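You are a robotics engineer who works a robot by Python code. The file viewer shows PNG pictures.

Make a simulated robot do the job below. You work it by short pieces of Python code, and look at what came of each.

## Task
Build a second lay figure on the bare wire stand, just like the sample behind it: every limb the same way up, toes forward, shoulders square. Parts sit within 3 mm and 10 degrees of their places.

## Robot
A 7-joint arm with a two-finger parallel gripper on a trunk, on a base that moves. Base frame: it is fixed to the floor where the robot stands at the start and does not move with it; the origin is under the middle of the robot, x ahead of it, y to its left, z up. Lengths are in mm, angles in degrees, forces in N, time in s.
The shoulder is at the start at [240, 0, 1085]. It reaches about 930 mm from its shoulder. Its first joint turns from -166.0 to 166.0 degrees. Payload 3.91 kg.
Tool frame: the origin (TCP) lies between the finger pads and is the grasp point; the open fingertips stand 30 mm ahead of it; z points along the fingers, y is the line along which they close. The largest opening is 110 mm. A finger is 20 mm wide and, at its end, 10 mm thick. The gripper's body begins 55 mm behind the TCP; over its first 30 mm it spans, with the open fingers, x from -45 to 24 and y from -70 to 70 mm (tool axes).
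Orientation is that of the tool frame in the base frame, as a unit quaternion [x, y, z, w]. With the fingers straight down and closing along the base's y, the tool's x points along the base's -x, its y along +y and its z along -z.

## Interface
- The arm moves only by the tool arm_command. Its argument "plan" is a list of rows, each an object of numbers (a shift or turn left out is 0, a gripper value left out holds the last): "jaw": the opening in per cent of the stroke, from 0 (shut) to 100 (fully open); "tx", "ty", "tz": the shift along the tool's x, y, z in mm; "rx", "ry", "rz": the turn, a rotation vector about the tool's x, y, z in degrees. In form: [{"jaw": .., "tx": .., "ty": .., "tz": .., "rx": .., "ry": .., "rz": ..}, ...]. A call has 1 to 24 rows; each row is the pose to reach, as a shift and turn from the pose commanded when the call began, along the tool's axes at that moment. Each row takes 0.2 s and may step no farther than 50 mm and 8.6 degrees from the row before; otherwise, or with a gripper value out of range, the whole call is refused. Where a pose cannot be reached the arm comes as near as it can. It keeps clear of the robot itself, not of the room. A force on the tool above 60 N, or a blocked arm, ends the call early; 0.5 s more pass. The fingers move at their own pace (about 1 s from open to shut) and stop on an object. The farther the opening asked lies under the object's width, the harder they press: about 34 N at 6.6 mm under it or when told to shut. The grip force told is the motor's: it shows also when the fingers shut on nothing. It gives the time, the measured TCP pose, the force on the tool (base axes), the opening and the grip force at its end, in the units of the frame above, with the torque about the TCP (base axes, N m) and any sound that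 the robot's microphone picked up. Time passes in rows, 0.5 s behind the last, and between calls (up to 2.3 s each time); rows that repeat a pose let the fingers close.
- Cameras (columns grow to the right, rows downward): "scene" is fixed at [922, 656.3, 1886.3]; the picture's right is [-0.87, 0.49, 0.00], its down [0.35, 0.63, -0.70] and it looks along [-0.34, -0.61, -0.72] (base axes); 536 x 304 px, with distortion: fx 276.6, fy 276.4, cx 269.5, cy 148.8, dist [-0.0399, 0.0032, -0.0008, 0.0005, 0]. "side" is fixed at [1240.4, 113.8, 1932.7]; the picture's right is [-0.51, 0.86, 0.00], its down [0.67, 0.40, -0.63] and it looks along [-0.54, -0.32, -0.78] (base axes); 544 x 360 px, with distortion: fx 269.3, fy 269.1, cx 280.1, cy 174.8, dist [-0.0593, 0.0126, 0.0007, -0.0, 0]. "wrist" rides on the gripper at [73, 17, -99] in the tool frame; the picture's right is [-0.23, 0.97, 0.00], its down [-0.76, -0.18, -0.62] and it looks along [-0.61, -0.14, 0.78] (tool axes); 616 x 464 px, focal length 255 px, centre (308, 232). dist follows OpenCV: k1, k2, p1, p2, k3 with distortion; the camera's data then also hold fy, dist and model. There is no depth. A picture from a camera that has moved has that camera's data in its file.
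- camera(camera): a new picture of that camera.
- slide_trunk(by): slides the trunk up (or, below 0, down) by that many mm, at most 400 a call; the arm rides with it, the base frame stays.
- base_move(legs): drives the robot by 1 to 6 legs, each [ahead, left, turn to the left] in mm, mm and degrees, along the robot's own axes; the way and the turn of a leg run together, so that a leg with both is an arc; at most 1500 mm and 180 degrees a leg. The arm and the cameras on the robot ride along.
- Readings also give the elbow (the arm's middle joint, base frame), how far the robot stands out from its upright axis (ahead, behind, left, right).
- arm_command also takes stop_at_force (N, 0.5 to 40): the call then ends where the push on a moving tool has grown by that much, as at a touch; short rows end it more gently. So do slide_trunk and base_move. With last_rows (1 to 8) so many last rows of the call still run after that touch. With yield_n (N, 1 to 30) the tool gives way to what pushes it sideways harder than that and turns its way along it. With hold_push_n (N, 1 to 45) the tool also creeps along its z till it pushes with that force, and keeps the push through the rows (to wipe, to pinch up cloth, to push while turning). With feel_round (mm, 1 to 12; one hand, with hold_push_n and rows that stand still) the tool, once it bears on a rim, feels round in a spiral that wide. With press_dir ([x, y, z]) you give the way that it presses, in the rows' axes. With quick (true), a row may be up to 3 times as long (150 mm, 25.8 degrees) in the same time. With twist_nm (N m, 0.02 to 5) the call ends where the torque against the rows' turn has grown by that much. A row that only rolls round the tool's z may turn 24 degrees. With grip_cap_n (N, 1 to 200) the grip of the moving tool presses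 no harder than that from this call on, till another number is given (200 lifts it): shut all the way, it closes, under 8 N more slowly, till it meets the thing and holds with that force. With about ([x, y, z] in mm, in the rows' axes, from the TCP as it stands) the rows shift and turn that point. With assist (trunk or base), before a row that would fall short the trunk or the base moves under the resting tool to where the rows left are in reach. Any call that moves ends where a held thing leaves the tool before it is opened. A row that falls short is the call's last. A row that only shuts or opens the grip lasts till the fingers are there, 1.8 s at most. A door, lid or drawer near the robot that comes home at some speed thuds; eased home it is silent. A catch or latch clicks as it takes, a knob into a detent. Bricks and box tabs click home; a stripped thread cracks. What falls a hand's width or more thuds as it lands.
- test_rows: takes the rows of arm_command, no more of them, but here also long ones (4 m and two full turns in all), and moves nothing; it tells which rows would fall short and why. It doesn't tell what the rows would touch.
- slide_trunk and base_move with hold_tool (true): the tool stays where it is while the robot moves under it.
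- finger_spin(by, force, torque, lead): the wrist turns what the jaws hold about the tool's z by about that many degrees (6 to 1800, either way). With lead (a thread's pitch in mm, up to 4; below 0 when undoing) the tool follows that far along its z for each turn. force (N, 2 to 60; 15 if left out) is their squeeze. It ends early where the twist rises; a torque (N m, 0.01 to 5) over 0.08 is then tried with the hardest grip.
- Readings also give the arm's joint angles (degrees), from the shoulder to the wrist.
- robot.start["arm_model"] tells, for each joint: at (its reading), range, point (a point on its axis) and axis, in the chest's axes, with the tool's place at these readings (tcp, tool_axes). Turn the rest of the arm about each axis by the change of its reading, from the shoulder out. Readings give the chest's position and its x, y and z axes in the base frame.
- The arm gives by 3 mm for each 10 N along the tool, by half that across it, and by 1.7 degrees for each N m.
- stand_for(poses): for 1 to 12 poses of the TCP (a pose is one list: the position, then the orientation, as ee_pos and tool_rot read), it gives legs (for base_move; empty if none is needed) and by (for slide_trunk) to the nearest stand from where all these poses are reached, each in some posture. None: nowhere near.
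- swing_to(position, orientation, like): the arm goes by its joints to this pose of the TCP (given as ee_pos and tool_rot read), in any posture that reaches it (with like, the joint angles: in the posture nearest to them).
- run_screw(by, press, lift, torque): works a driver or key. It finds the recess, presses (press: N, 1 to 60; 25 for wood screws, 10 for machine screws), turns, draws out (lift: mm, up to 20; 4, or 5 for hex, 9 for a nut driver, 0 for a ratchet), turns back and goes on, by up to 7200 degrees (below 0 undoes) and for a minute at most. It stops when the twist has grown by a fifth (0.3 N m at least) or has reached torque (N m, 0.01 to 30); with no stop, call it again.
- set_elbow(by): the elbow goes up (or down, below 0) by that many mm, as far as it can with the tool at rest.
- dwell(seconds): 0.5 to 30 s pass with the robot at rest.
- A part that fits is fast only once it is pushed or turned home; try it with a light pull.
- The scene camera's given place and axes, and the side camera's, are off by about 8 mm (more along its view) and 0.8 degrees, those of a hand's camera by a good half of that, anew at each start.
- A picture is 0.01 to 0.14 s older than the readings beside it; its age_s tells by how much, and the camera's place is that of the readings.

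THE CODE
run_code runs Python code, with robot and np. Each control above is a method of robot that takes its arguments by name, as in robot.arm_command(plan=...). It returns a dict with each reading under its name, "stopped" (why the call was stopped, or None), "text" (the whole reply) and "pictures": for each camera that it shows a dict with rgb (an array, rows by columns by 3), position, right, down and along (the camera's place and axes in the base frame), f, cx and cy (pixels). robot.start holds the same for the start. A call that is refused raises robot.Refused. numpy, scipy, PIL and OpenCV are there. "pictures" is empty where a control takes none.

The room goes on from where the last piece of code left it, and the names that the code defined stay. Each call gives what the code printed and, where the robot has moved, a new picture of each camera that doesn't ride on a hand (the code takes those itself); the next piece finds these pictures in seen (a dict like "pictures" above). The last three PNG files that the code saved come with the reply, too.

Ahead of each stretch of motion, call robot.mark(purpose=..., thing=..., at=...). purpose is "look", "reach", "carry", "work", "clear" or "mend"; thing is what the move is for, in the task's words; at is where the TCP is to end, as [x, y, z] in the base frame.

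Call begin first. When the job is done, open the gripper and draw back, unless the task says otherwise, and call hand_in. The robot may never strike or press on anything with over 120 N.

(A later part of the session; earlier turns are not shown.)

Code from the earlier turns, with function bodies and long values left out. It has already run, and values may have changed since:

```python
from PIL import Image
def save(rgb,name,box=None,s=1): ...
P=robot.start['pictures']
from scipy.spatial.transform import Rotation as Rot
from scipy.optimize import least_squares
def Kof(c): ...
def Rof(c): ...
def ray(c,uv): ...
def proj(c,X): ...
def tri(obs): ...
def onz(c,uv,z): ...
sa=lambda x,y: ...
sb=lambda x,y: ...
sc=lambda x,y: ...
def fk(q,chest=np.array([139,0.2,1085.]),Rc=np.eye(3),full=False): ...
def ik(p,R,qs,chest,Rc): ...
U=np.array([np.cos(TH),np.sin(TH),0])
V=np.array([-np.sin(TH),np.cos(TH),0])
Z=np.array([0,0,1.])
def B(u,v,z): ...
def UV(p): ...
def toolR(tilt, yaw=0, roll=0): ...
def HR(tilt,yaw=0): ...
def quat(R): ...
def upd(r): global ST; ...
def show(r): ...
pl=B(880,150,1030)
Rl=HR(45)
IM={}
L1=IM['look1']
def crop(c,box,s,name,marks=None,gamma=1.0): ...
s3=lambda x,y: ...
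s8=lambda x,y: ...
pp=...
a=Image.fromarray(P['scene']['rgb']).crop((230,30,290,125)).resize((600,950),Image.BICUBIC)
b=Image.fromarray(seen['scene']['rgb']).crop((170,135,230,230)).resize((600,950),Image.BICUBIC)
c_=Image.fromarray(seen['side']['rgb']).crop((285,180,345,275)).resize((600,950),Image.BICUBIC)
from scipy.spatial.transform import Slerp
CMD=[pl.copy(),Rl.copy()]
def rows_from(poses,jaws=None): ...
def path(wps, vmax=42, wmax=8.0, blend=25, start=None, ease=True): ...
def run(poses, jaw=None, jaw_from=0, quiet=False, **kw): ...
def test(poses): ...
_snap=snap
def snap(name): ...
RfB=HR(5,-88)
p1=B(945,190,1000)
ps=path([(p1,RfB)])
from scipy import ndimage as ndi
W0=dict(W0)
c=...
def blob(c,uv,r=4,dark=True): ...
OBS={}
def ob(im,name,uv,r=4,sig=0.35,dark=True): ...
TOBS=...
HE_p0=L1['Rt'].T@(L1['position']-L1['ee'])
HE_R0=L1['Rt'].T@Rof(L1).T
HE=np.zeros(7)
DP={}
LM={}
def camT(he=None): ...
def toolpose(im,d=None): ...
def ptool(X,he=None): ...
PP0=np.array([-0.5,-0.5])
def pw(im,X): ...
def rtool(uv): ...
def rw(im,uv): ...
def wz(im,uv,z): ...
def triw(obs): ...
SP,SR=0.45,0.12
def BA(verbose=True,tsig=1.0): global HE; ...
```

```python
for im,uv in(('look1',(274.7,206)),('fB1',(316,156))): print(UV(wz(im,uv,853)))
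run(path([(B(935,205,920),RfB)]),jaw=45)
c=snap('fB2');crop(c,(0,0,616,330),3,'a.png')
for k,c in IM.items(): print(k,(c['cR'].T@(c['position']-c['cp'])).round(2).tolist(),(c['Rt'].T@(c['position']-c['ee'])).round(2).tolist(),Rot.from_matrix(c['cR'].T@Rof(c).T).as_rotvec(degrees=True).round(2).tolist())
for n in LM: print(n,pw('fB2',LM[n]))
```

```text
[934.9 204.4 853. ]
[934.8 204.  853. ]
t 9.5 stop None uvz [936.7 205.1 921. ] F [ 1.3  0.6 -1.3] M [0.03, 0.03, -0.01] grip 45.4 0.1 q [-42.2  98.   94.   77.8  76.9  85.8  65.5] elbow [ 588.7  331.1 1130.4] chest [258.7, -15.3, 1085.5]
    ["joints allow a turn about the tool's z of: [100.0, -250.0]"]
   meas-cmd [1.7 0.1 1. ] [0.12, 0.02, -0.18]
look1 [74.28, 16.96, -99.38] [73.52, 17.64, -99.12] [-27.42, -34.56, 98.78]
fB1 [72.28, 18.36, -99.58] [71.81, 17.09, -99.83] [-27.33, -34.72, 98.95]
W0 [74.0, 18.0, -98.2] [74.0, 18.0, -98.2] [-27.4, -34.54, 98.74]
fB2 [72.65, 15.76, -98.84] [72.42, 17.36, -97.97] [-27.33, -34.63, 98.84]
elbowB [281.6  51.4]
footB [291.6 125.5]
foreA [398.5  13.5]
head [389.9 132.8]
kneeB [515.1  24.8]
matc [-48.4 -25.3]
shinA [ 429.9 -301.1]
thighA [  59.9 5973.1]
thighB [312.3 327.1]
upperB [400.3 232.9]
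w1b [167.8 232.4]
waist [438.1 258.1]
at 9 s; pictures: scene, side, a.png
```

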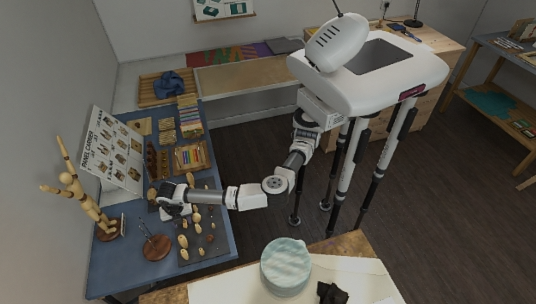

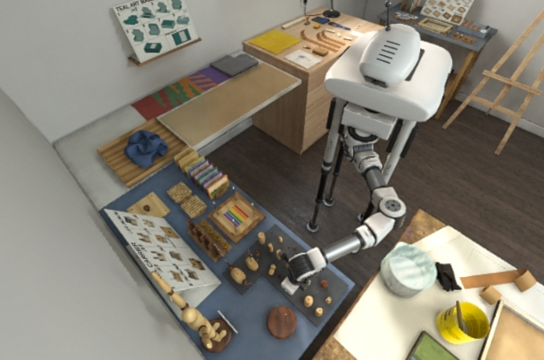

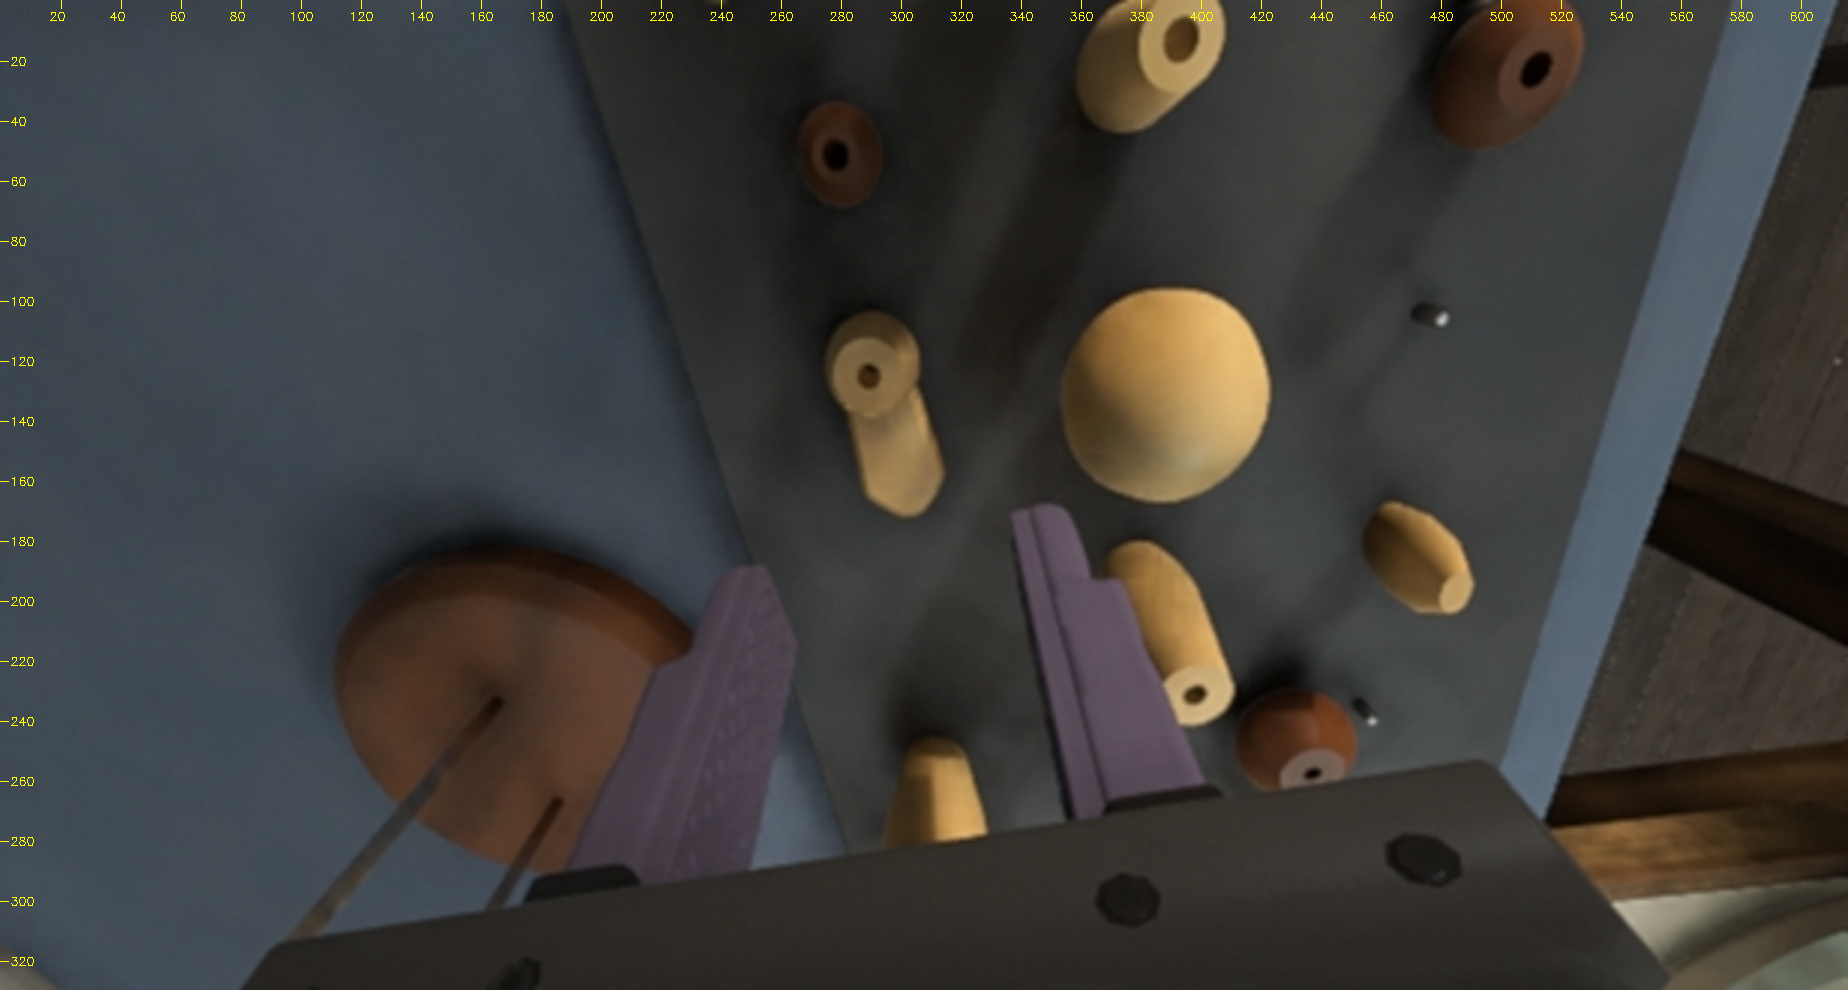

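```python
for n,uv,r_ in (('elbowB',(278,51),7),('footB',(289,124.5),6),('foreA',(393.3,13),10),('kneeB',(511.5,22.5),9),('upperB',(397.6,230.8),6),('waist',(437,257.3),4)): ob('fB2',n,uv,r_)
for n,uv in dict(w1b=(165,233.5),w2b=(185.3,267),head=(388,131),pinA=(479.6,105.8),pinW=(456.5,239.3)).items(): ob('fB2',n,uv,0,0.8)
for n,uv in dict(pinA=(438,111.3),pinW=(428,209)).items(): ob('fB1',n,uv,0,0.7)
ob('W0','pinA',s8(900,272),0,0.6)
def poseprior(c):
    Rc_=Rof(c).T@HE_R0.T
    R=Rot.from_matrix([c['Rt'],c['cR'],Rc_]).mean().as_matrix()
    pc=c['position']-R@HE_p0
    return (c['ee']+c['cp']+pc)/3,R
def toolpose(im,d=None):
    c=IM[im];d=DP.get(im,np.zeros(6)) if d is None else d
    if 'pp' not in c: c['pp'],c['pR']=poseprior(c)
    return c['pp']+d[:3],Rot.from_rotvec(np.radians(d[3:])).as_matrix()@c['pR']
HE_p0=np.mean([c['Rt'].T@(c['position']-c['ee']) for c in IM.values()],0)
TOBS+=[('fB2',(10,22.6,30),(336.3,170.3)),('fB2',(10,-22.6,30),(254.7,188)),('fB2',(-10,-22.6,30),(265,215.5))]
BA()
def posecmp(ims):
    for i in ims:
        c=IM[i];p,R=toolpose(i)
        print(i,'true-cmd',UV(p-c['cp']).round(2).tolist(),'true-meas',UV(p-c['ee']).round(2).tolist(),'true-cam',UV(p-(c['position']-R@HE_p0)).round(2).tolist())
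posecmp(IM)
crop(IM['fB2'],(250,90,350,190),10,'a.png',gamma=0.8)
crop(IM['fB2'],(340,0,540,280),4,'b.png',gamma=0.7)
```

```text
HE [-0.78, 2.74, 2.31, -0.33, 0.77, -0.24, 0.28] sd [0.59, 0.5, 0.74, 0.17, 0.15, 0.22, 0.9] cost 18.2 n 61
W0 dp [-0.03, 0.22, 0.12] [0.1, -0.05, -0.03] cmd-meas [0.0, 0.0, 0.0]
fB1 dp [0.34, -0.47, -0.1] [-0.09, -0.06, 0.31] cmd-meas [1.13, 0.37, 0.1]
fB2 dp [-0.03, 0.32, 0.23] [0.01, 0.03, -0.14] cmd-meas [-1.72, -0.06, -1.0]
look1 dp [-0.29, 0.04, -0.15] [0.03, 0.06, -0.01] cmd-meas [-0.21, -0.67, -0.7]
elbowB [934.1 134.6 857.9] sd [0.6 0.5 2. ] {'W0': 0.4, 'fB1': 0.2, 'fB2': 0.1, 'look1': 0.2}
footB [936.3 170.6 862.1] sd [0.6 0.5 2.1] {'W0': 0.1, 'fB1': 0.1, 'fB2': 0.1, 'look1': 0.1}
foreA [882.6 132.2 888.7] sd [0.5 0.5 1.4] {'W0': 0.4, 'fB1': 0.1, 'fB2': 0.1, 'look1': 0.2}
head [881.8 181.9 873.5] sd [0.5 0.7 1.8] {'W0': 0.1, 'fB1': 0.2, 'fB2': 0.4, 'look1': 0.8}
kneeB [820.6 144.9 864.3] sd [0.7 0.7 1.5] {'W0': 0.8, 'fB1': 0.2, 'fB2': 0.0}
matc [1078.6   78.6  855.9] sd [ 7.5  4.  12.3] {'fB1': 0.1, 'look1': 0.2}
pinA [822.9 182.9 853.5] sd [0.8 0.9 1.9] {'W0': 0.1, 'fB1': 0.3, 'fB2': 0.3}
pinW [822.6 284.  851.9] sd [2.  4.8 5.7] {'fB1': 0.3, 'fB2': 0.3}
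shinA [882.6  82.  911.8] sd [0.7 0.6 1.8] {'W0': 0.0, 'look1': 0.0}
thighA [882.1 -17.6 922. ] sd [0.9 1.1 1.6] {'W0': 0.1, 'look1': 0.0}
thighB [943.6 282.5 920.7] sd [0.9 1.5 2.1] {'fB1': 0.1, 'look1': 0.1}
upperB [883.  232.1 899.5] sd [0.5 0.8 1.3] {'W0': 0.1, 'fB2': 0.1, 'look1': 0.1}
w1b [1053.8  233.7  855. ] sd [3.2 1.4 4.1] {'fB1': 0.1, 'fB2': 0.2, 'look1': 0.3}
w2b [1052.4  268.8  856.8] sd [4.4 2.5 5.1] {'fB2': 0.1, 'look1': 0.2}
waist [845.  283.9 870.1] sd [0.6 1.4 1.8] {'fB1': 0.2, 'fB2': 0.1, 'look1': 0.1}
tips [[0.4, -0.6], [0.4, 1.0], [-0.2, -1.5], [-0.1, 0.8], [-1.6, 0.3], [0.7, -1.1], [0.9, 0.1], [-1.2, 0.4], [0.2, -0.8], [1.2, 0.3]]
look1 true-cmd [-0.08, 0.45, 0.53] true-meas [-0.29, -0.22, -0.17] true-cam [-0.38, -0.13, -0.81]
fB1 true-cmd [-0.27, -0.34, 0.14] true-meas [0.86, 0.04, 0.24] true-cam [0.62, -1.08, -0.63]
W0 true-cmd [-0.4, 0.31, -0.07] true-meas [-0.4, 0.31, -0.07] true-cam [0.67, -0.11, 0.46]
fB2 true-cmd [1.16, 0.48, 0.6] true-meas [-0.56, 0.42, -0.4] true-cam [-0.81, 0.08, 0.5]
at 9 s; pictures: a.png, b.png
```

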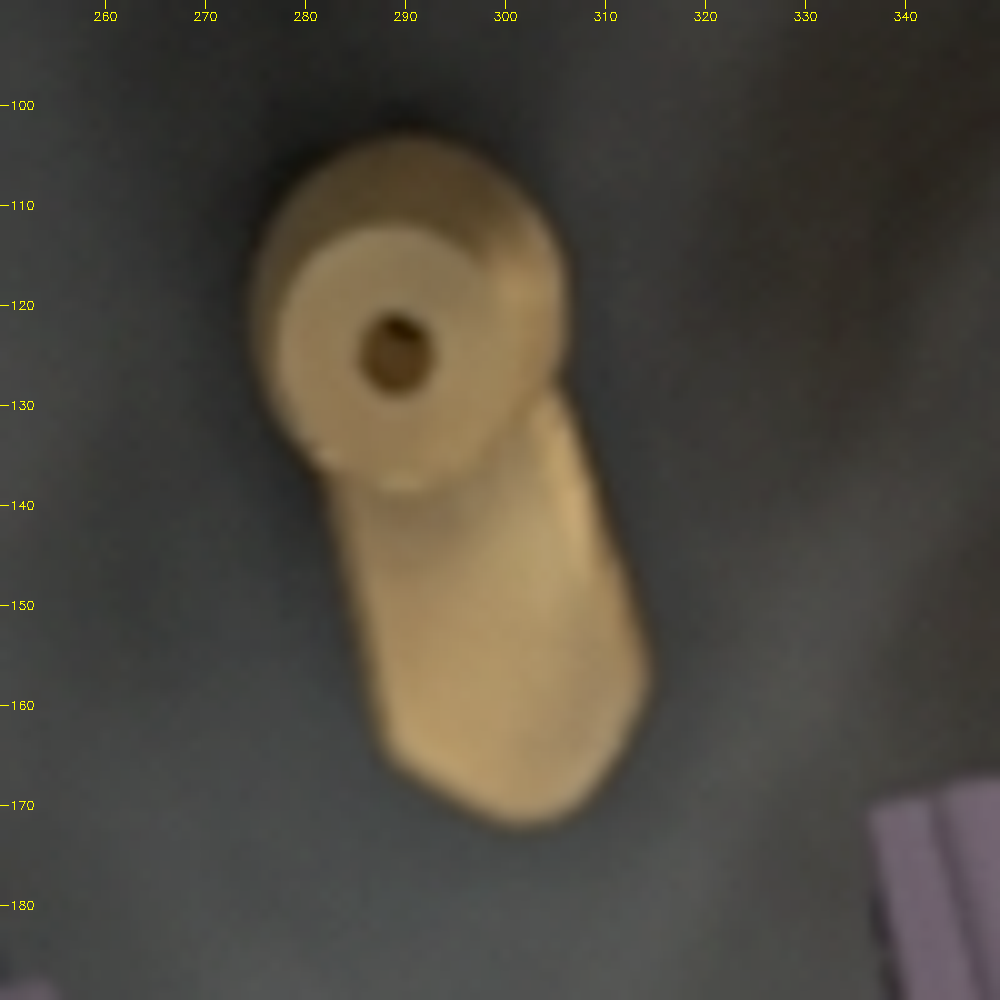

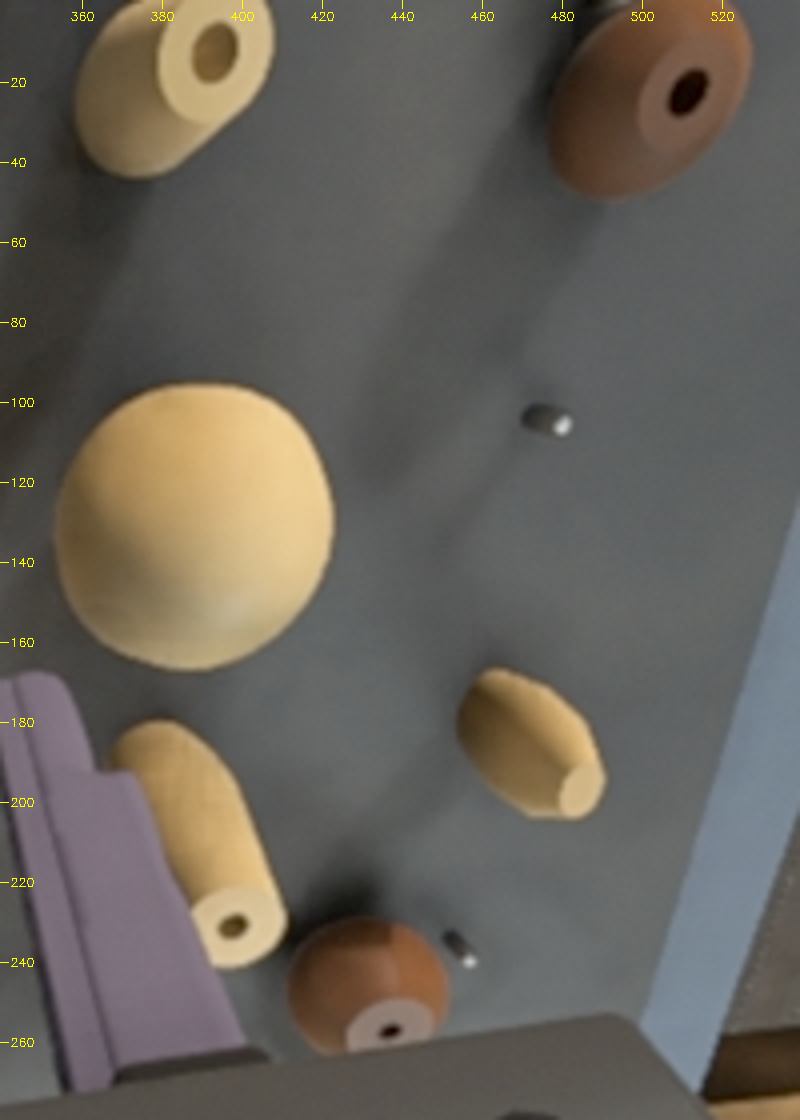

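```python
def on_axis(im,uv,X,ax=Z):
    o,d=rw(im,uv);A=np.array([d,-ax]).T;t=np.linalg.lstsq(A,X-o,rcond=None)[0]
    return X+ax*t[1],np.linalg.norm(A@t-(X-o))
print(on_axis('fB2',(472.5,103.8),LM['pinA']),on_axis('fB2',(453,235),B(822.8,282.5,850)))
for z in (845,849):
    e=[UV(wz('fB2',uv,z)) for uv in((282.5,139),(288,163),(305.5,129),(314.5,157),(301.5,172))];print(z,np.array(e))
    print(np.degrees(np.arctan2(*(e[1]-e[0])[1::-1])),np.degrees(np.arctan2(*(e[3]-e[2])[1::-1])))
def circ(X,r,ax=Z,n=40):
    a=np.cross(ax,U);a/=np.linalg.norm(a);b=np.cross(ax,a);t=np.linspace(0,2*np.pi,n,endpoint=False)
    return X+r*(np.cos(t)[:,None]*a+np.sin(t)[:,None]*b)
X=LM['footB']
crop(IM['fB2'],(250,90,350,190),10,'a.png',gamma=0.8,marks=np.vstack([pw('fB2',circ(X,7.2)),pw('fB2',circ(X,2.2)),pw('fB2',circ(np.r_[X[:2],843],10.5))]))
crop(IM['W0'],(345,225,405,265),20,'b.png',gamma=0.8,marks=np.vstack([pw('W0',circ(X,7.2)),pw('W0',circ(np.r_[X[:2],843],10.5))]))
for n,uv in (('pelvw',(432.7,127)),('pelvtip',(495,33.5)),('shL',(371.5,55))):
    for z in (880,900,920,980,1000): print(n,z,UV(wz('look1',uv,z)))
```

```text
(array([842.9,   3.4, 845.2]), np.float64(0.1346729075417684)) (array([864.1, 100.7, 847. ]), np.float64(0.45190239533895604))
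845 [[944.7 181.7 845. ]
 [944.8 198.5 845. ]
 [928.2 178.2 845. ]
 [925.5 197.7 845. ]
 [936.7 206.9 845. ]]
89.58666683539904 97.77728460735673
849 [[944.1 180.8 849. ]
 [944.2 197.3 849. ]
 [928.  177.4 849. ]
 [925.4 196.5 849. ]
 [936.3 205.4 849. ]]
89.5866668353985 97.7772846073568
pelvw 880 [979.  19. 880.]
pelvw 900 [970.4  27.3 900. ]
pelvw 920 [961.8  35.5 920. ]
pelvw 980 [936.   60.2 980. ]
pelvw 1000 [ 927.4   68.5 1000. ]
pelvtip 880 [1063.4  -60.4  880. ]
pelvtip 900 [1048.5  -46.3  900. ]
pelvtip 920 [1033.6  -32.2  920. ]
pelvtip 980 [989.1  10.2 980. ]
pelvtip 1000 [ 974.2   24.3 1000. ]
shL 880 [1075.1   64.   880. ]
shL 900 [1059.4   68.9  900. ]
shL 920 [1043.6   73.8  920. ]
shL 980 [996.5  88.6 980. ]
shL 1000 [ 980.7   93.5 1000. ]
at 9 s; pictures: a.png, b.png
```

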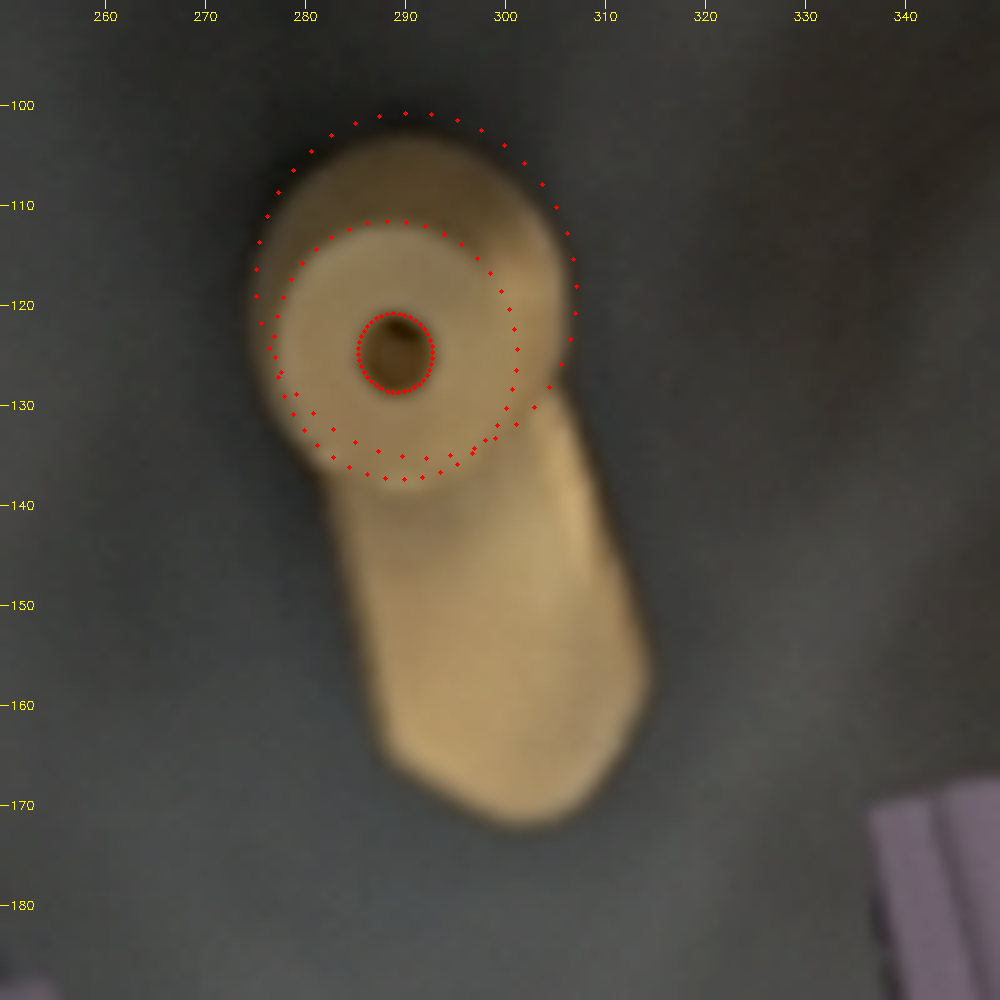

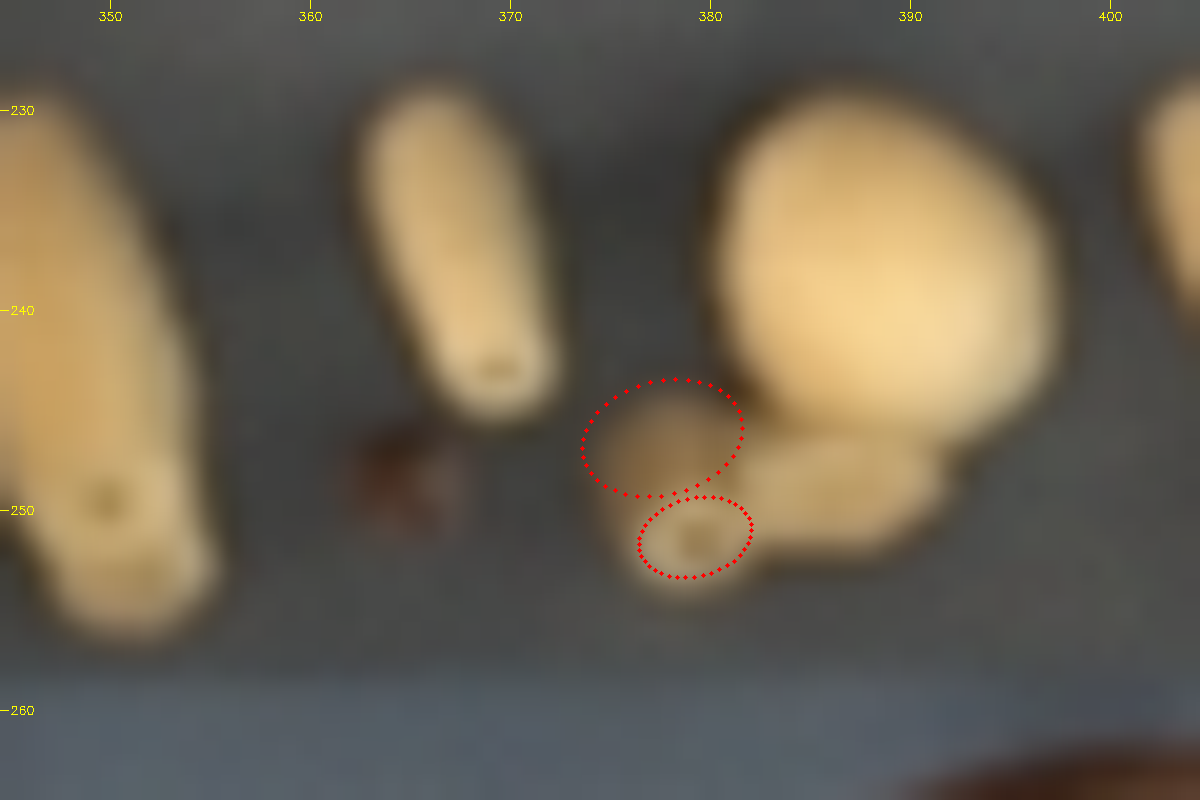

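```python
def hd(a): a=np.radians(a);return np.cos(a)*U+np.sin(a)*V
def line(p1,step,R=None,p0=None):
    p0=CMD[0] if p0 is None else p0;R=CMD[1] if R is None else R
    n=max(1,int(np.ceil(np.linalg.norm(p1-p0)/step-1e-6)))
    return [(p0+(p1-p0)*(i+1)/n,R) for i in range(n)]
RfB=HR(7,-87)
tipc=np.r_[LM['footB'][:2],0]+23*hd(93)
def tcp_for_tip(tipxy,zlow,R):
    low=min((R@np.array([x,0,30.]))[2] for x in(-10,10))
    p=tipxy-R@np.array([0,0,30.]);p[2]=zlow-low;return p
pa=tcp_for_tip(tipc,849,RfB);pb=tcp_for_tip(tipc,840,RfB)
run(path([(pa+15*Z,RfB),(pa,RfB)],vmax=25),jaw=32)
c=snap('fB3');crop(c,(200,60,420,280),5,'a.png',gamma=0.8)
r=run(line(pb,0.8),stop_at_force=3)
print('low corner z',r['ee_pos'][2]-(pa[2]-849))
```

```text
t 10.7 stop None uvz [935.5 197.7 878.2] F [0.8 0.6 0.3] M [0.01, -0.02, 0.0] grip 32.2 0.0 q [-42.1  94.4  95.7  78.1  78.2  82.5  64.5] elbow [ 591.2  331.4 1110.4] chest [258.7, -15.3, 1085.5]
    ["joints allow a turn about the tool's z of: [100.0, -260.0]"]
   meas-cmd [ 0.5  0.5 -1.8] [0.02, 0.23, -0.15]
t 12.1 stop stopped in row 4: the force on the tool changed by as much as was asked; the commanded pose now lies on the row's line, as far along as the tool got uvz [935.1 197.8 878.1] F [0.2 0.9 0.5] M [0.0, 0.0, -0.01] grip 32.2 0.1 q [-42.1  94.4  95.7  78.2  78.2  82.5  64.5] elbow [ 591.2  331.4 1110.4] chest [258.7, -15.3, 1085.5]
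    ["joints allow a turn about the tool's z of: [110.0, -250.0]", "stopped in row 4: the force on the tool changed by as much as was asked; the commanded pose now lies on the row's line, as far along as the tool got"]
   meas-cmd [0. 0. 0.] [-0.0, 0.0, 0.0]
low corner z 847.1049220167089
at 12 s; pictures: scene, side, a.png
```

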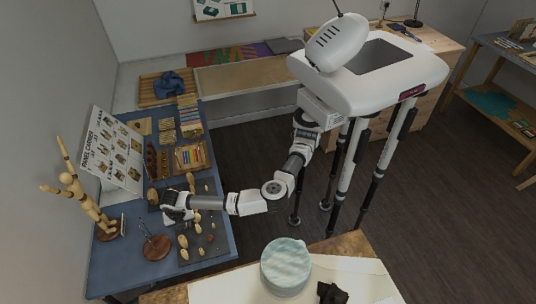

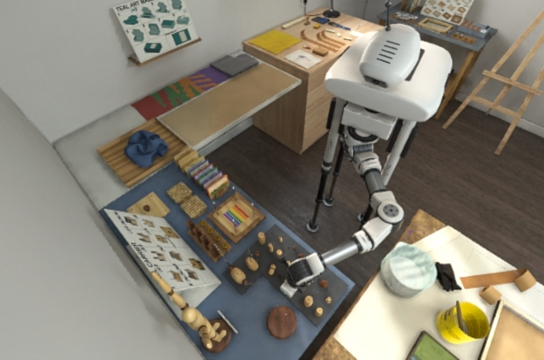

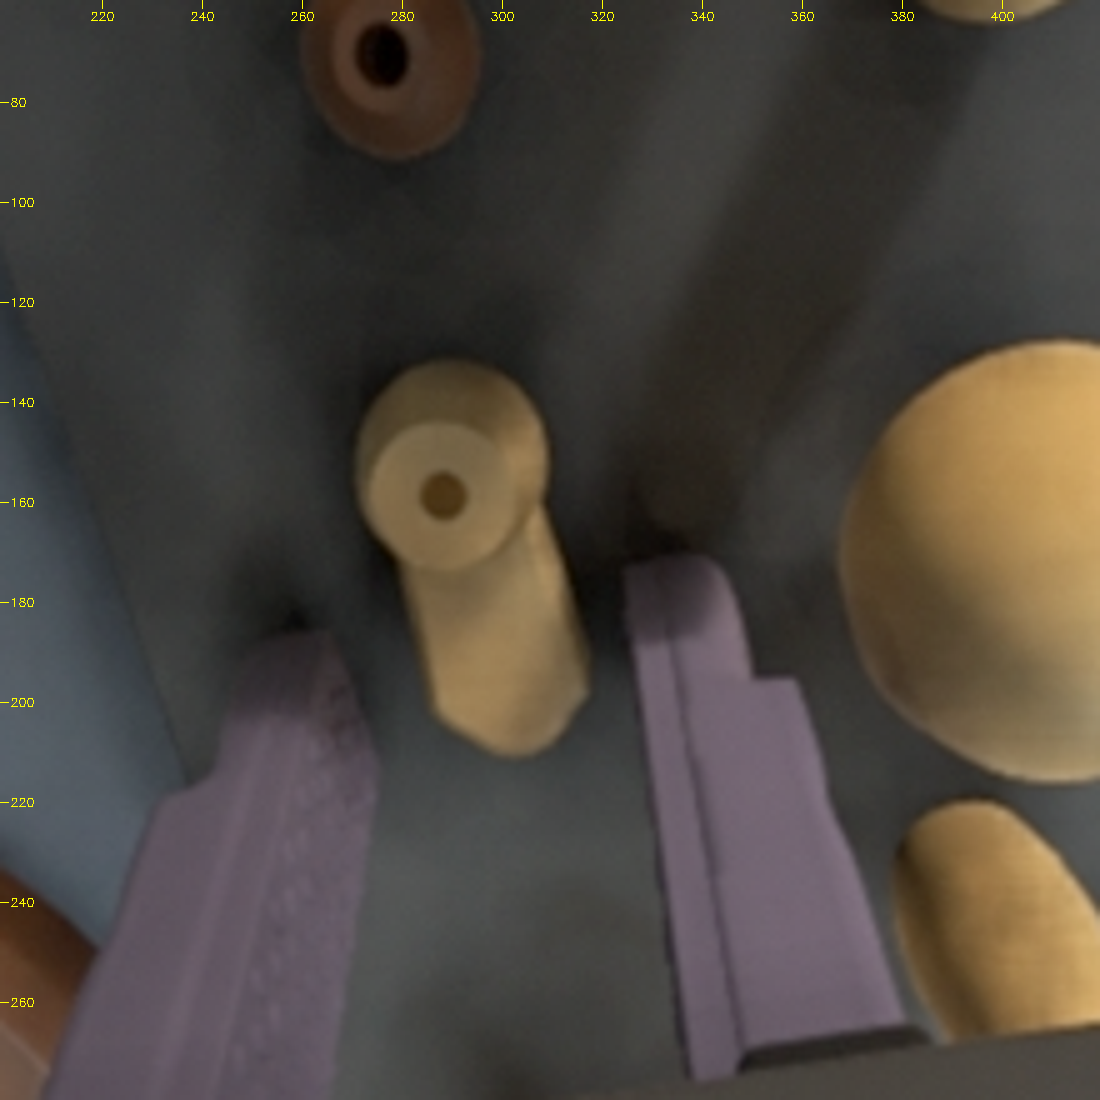

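```python
MAT=847.2
CMD[1]=RfB.copy();CMD[0]=pa.copy();CMD[0][2]=878.2
def grip(mm,dp=None,cap=None):
    kw={} if cap is None else dict(grip_cap_n=cap)
    if dp is None: rows=rows_from([(CMD[0],CMD[1])],[mm/1.1])
    else:
        rows=rows_from([(CMD[0]+dp,CMD[1])]*2,[None,mm/1.1])
    r=upd(robot.arm_command(plan=rows,**kw))
    if dp is not None: CMD[0]=CMD[0]+dp
    show(r);return r
grip(0,dp=0.7*Z,cap=22)
c=snap('fB4');crop(c,(200,60,420,280),5,'a.png',gamma=0.8)
crop(IM['fB3'],(0,0,616,330),3,'b.png')
for n in LM: print(n,pw('fB3',LM[n]))
```

```text
t 13.3 stop None uvz [936.2 197.3 880.8] F [1.1 0.1 1.1] M [-0.02, 0.0, 0.0] grip 17.7 19.9 q [-42.2  94.5  95.7  78.3  78.1  82.5  64.4] elbow [ 590.8  335.6 1109.1] chest [258.7, -15.3, 1085.5]
    ["joints allow a turn about the tool's z of: [110.0, -250.0]"]
elbowB [274.9  73.7]
footB [286.7 161.4]
foreA [431.3  30.2]
head [409.9 174.3]
kneeB [573.5  46.6]
matc [-139.   -25.9]
shinA [ 550.2 -550.7]
thighA [ 215.3 1581.5]
thighB [308.3 409.6]
upperB [420.7 297.9]
w1b [137.9 277. ]
waist [459.6 313.8]
pinA [520.2 143.7]
pinW [480.3 289.9]
w2b [162.4 313.6]
at 13 s; pictures: scene, side, a.png, b.png
```

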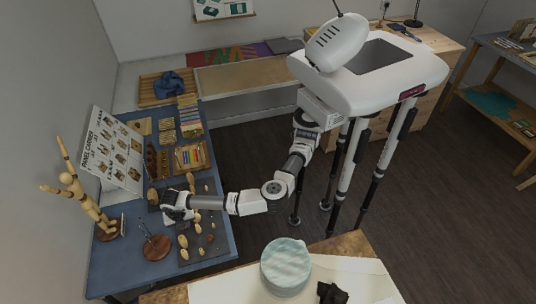

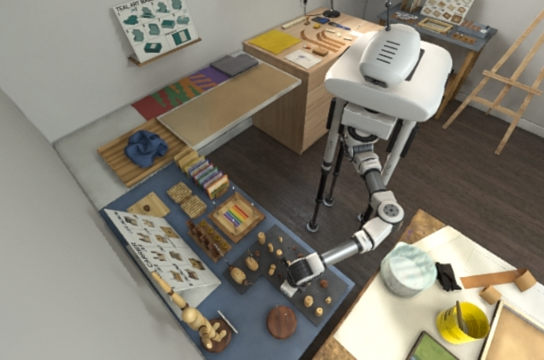

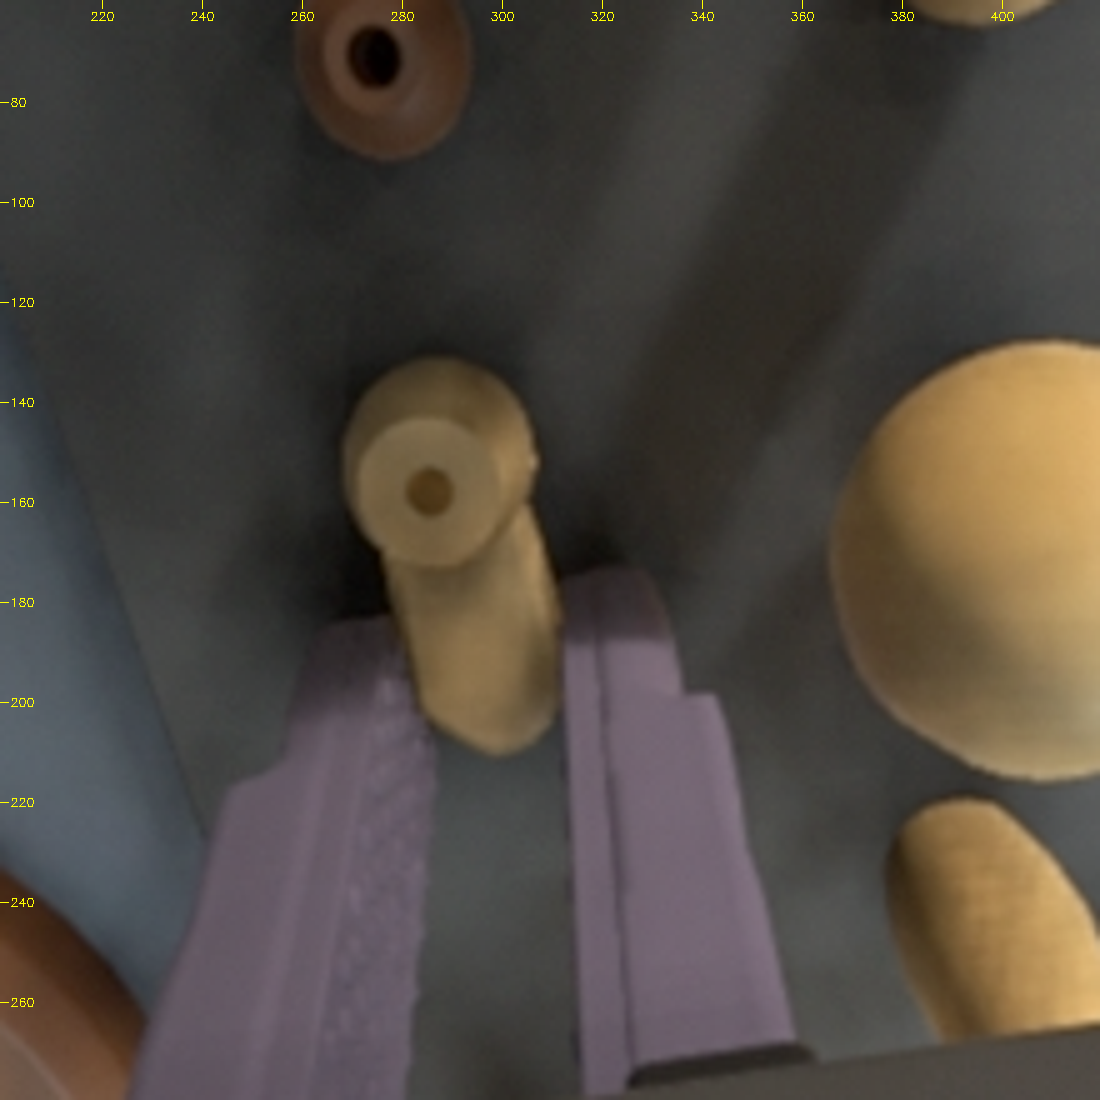

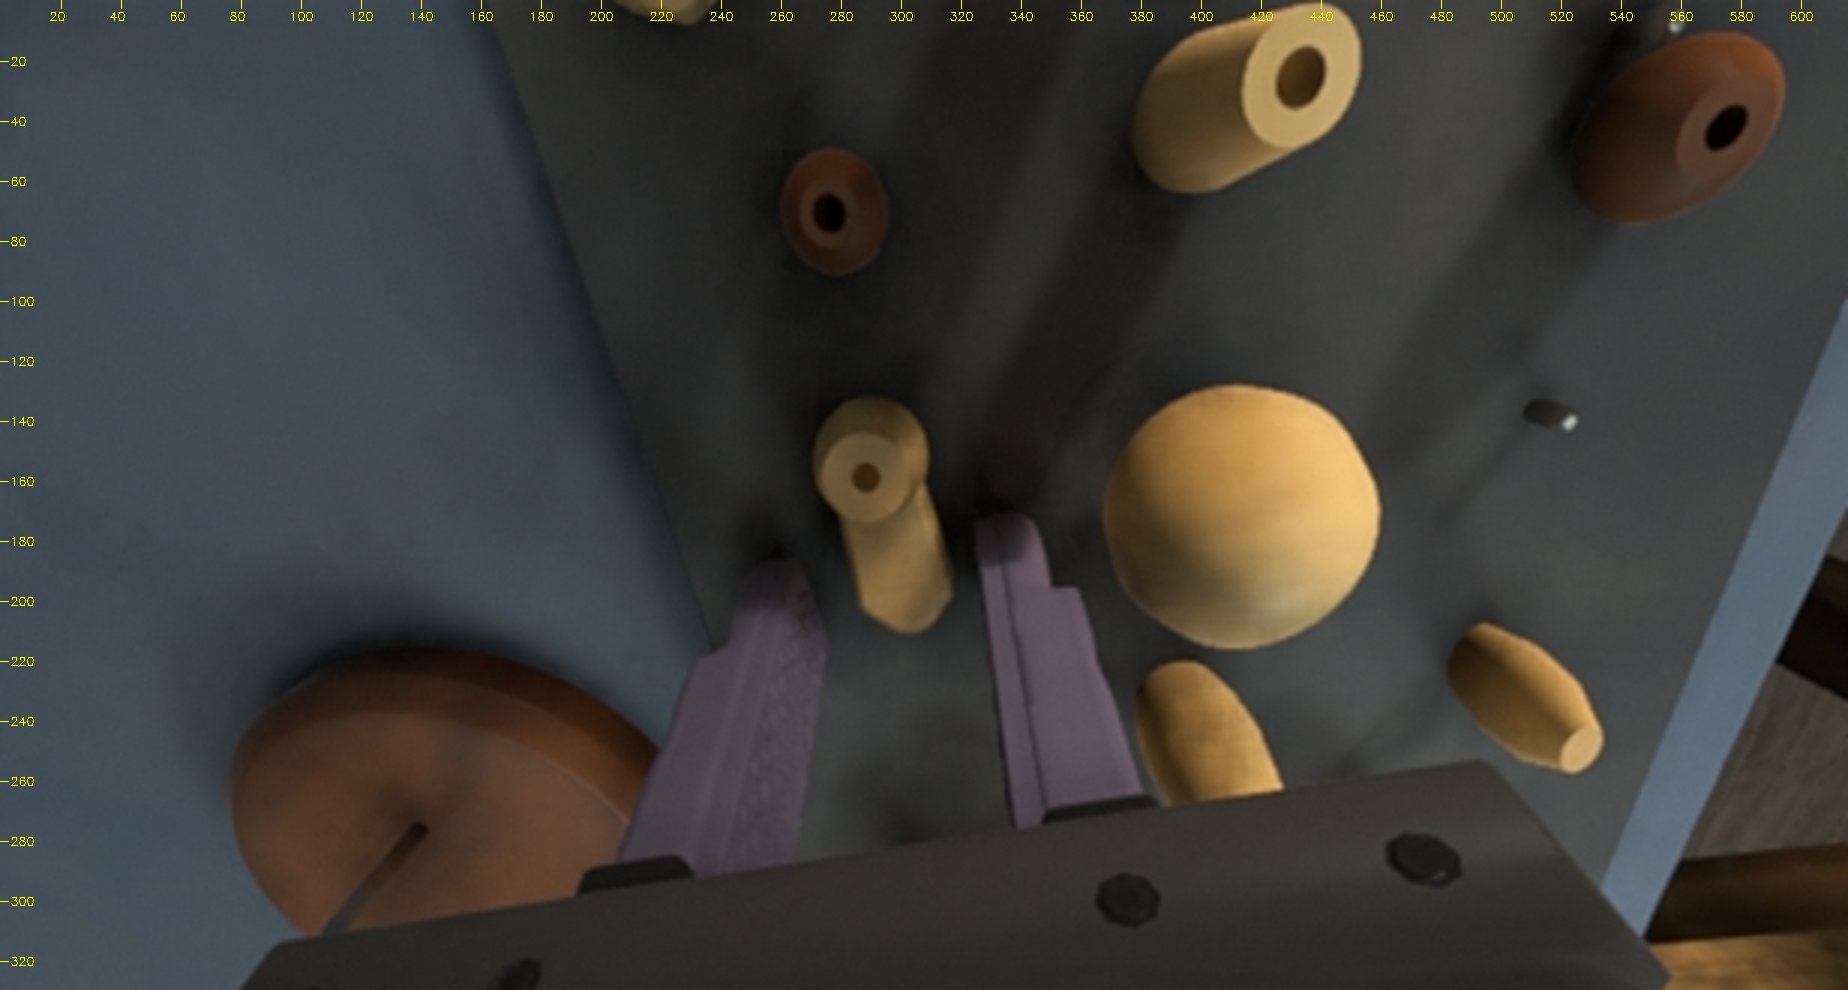

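```python
for n,uv,r_ in (('elbowB',(276,70.5),9),('footB',(288,158.5),7),('foreA',(433.3,25),14),('kneeB',(574.7,42),11)): ob('fB3',n,uv,r_)
for n,uv in dict(w1b=(139.5,276),pinA=(522.6,140.3)).items(): ob('fB3',n,uv,0,0.8)
for n,uv,r_ in (('elbowB',(274.5,70.7),9),('foreA',(431,25),14),('kneeB',(572.5,42),11)): ob('fB4',n,uv,r_)
TOBS+=[('fB3',(10,16.1,30),(324.6,173.2)),('fB3',(10,-16.1,30),(265.7,186)),('fB3',(-10,-16.1,30),(275.3,213))]
OBS.pop(('fB2','head'))
pw1=B(985,215,1110);Rs=HR(7,0)
robot.mark(purpose='carry',thing='first foot to the left leg wire',at=B(1026,269,1020).tolist())
p=CMD[0].copy()
ps=path([(p+50*Z,CMD[1]),(B(945,200,1060),HR(7,-20)),(pw1,Rs)]);print(len(ps));test(ps)
run(ps)
c=snap('fB5');crop(c,(0,0,616,330),3,'a.png')
BA()
```

```text
14
every row is in reach
t 16.5 stop None uvz [ 985.4  213.8 1110.7] F [-0.3 -1.2  0. ] M [0.01, 0.01, -0.02] grip 17.7 19.5 q [-32.3 113.8  91.3  56.7  70.8  95.2 -13.7] elbow [ 613.3  270.7 1227.1] chest [260.0, -14.1, 1083.3]
    ["joints allow a turn about the tool's z of: [180.0, -160.0]"]
   meas-cmd [ 0.4 -1.2  0.7] [-0.02, 0.2, -0.13]
HE [-1.11, 2.5, 2.31, -0.23, 0.83, -0.25, 0.08] sd [0.55, 0.45, 0.72, 0.16, 0.14, 0.22, 0.88] cost 25.1 n 83
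W0 dp [-0.05, 0.02, 0.17] [0.01, -0.04, -0.07] cmd-meas [0.0, 0.0, 0.0]
fB1 dp [0.32, -0.71, -0.14] [-0.12, -0.05, 0.39] cmd-meas [1.13, 0.37, 0.1]
fB2 dp [-0.24, -0.11, -0.03] [0.0, 0.01, -0.06] cmd-meas [-1.72, -0.06, -1.0]
fB3 dp [0.62, 0.42, 0.21] [0.0, -0.0, -0.07] cmd-meas [-0.51, -0.48, 1.8]
fB4 dp [-0.04, 0.39, 0.16] [0.0, 0.03, -0.05] cmd-meas [-1.22, -0.02, -1.9]
look1 dp [-0.58, -0.13, -0.25] [0.01, 0.12, 0.02] cmd-meas [-0.21, -0.67, -0.7]
elbowB [934.2 134.2 856.8] sd [0.5 0.4 1.8] {'W0': 0.4, 'fB1': 0.2, 'fB2': 0.1, 'fB3': 0.0, 'fB4': 0.0, 'look1': 0.2}
footB [936.3 170.4 860.8] sd [0.5 0.5 1.7] {'W0': 0.1, 'fB1': 0.1, 'fB2': 0.0, 'fB3': 0.1, 'look1': 0.2}
foreA [882.4 131.7 887.9] sd [0.4 0.4 1.1] {'W0': 0.3, 'fB1': 0.1, 'fB2': 0.1, 'fB3': 0.0, 'fB4': 0.0, 'look1': 0.2}
head [881.8 181.8 872.1] sd [0.6 0.7 1.8] {'W0': 0.1, 'fB1': 0.4, 'look1': 0.6}
kneeB [820.  144.2 863.1] sd [0.6 0.6 1.2] {'W0': 0.7, 'fB1': 0.3, 'fB2': 0.2, 'fB3': 0.1, 'fB4': 0.1}
matc [1080.    78.   853.8] sd [ 7.3  3.9 12. ] {'fB1': 0.2, 'look1': 0.3}
pinA [822.5 182.2 853.2] sd [0.8 0.8 1.5] {'W0': 0.1, 'fB1': 0.3, 'fB2': 0.5, 'fB3': 0.3}
pinW [822.  283.7 851.2] sd [2.  4.7 5.7] {'fB1': 0.3, 'fB2': 0.3}
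shinA [882.4  81.5 911. ] sd [0.6 0.6 1.7] {'W0': 0.1, 'look1': 0.0}
thighA [881.9 -18.3 921.6] sd [0.9 1.  1.5] {'W0': 0.2, 'look1': 0.1}
thighB [943.4 282.4 920.1] sd [0.9 1.5 2. ] {'fB1': 0.0, 'look1': 0.0}
upperB [882.7 231.9 898.8] sd [0.4 0.7 1.2] {'W0': 0.1, 'fB2': 0.1, 'look1': 0.1}
w1b [1053.8  233.8  854.3] sd [2.  1.  2.3] {'fB1': 0.2, 'fB2': 0.3, 'fB3': 0.3, 'look1': 0.1}
w2b [1052.3  268.8  856.1] sd [4.4 2.5 5. ] {'fB2': 0.1, 'look1': 0.1}
waist [844.6 283.5 869.6] sd [0.6 1.3 1.6] {'fB1': 0.2, 'fB2': 0.1, 'look1': 0.0}
tips [[0.5, -0.7], [0.5, 0.9], [-0.3, -1.6], [-0.1, 0.7], [-1.5, 0.2], [0.7, -1.3], [0.9, 0.0], [-1.1, 0.3], [0.2, -0.9], [1.2, 0.3], [-1.4, -0.2], [0.3, -1.2], [1.2, 0.8]]
at 17 s; pictures: scene, side, a.png
```

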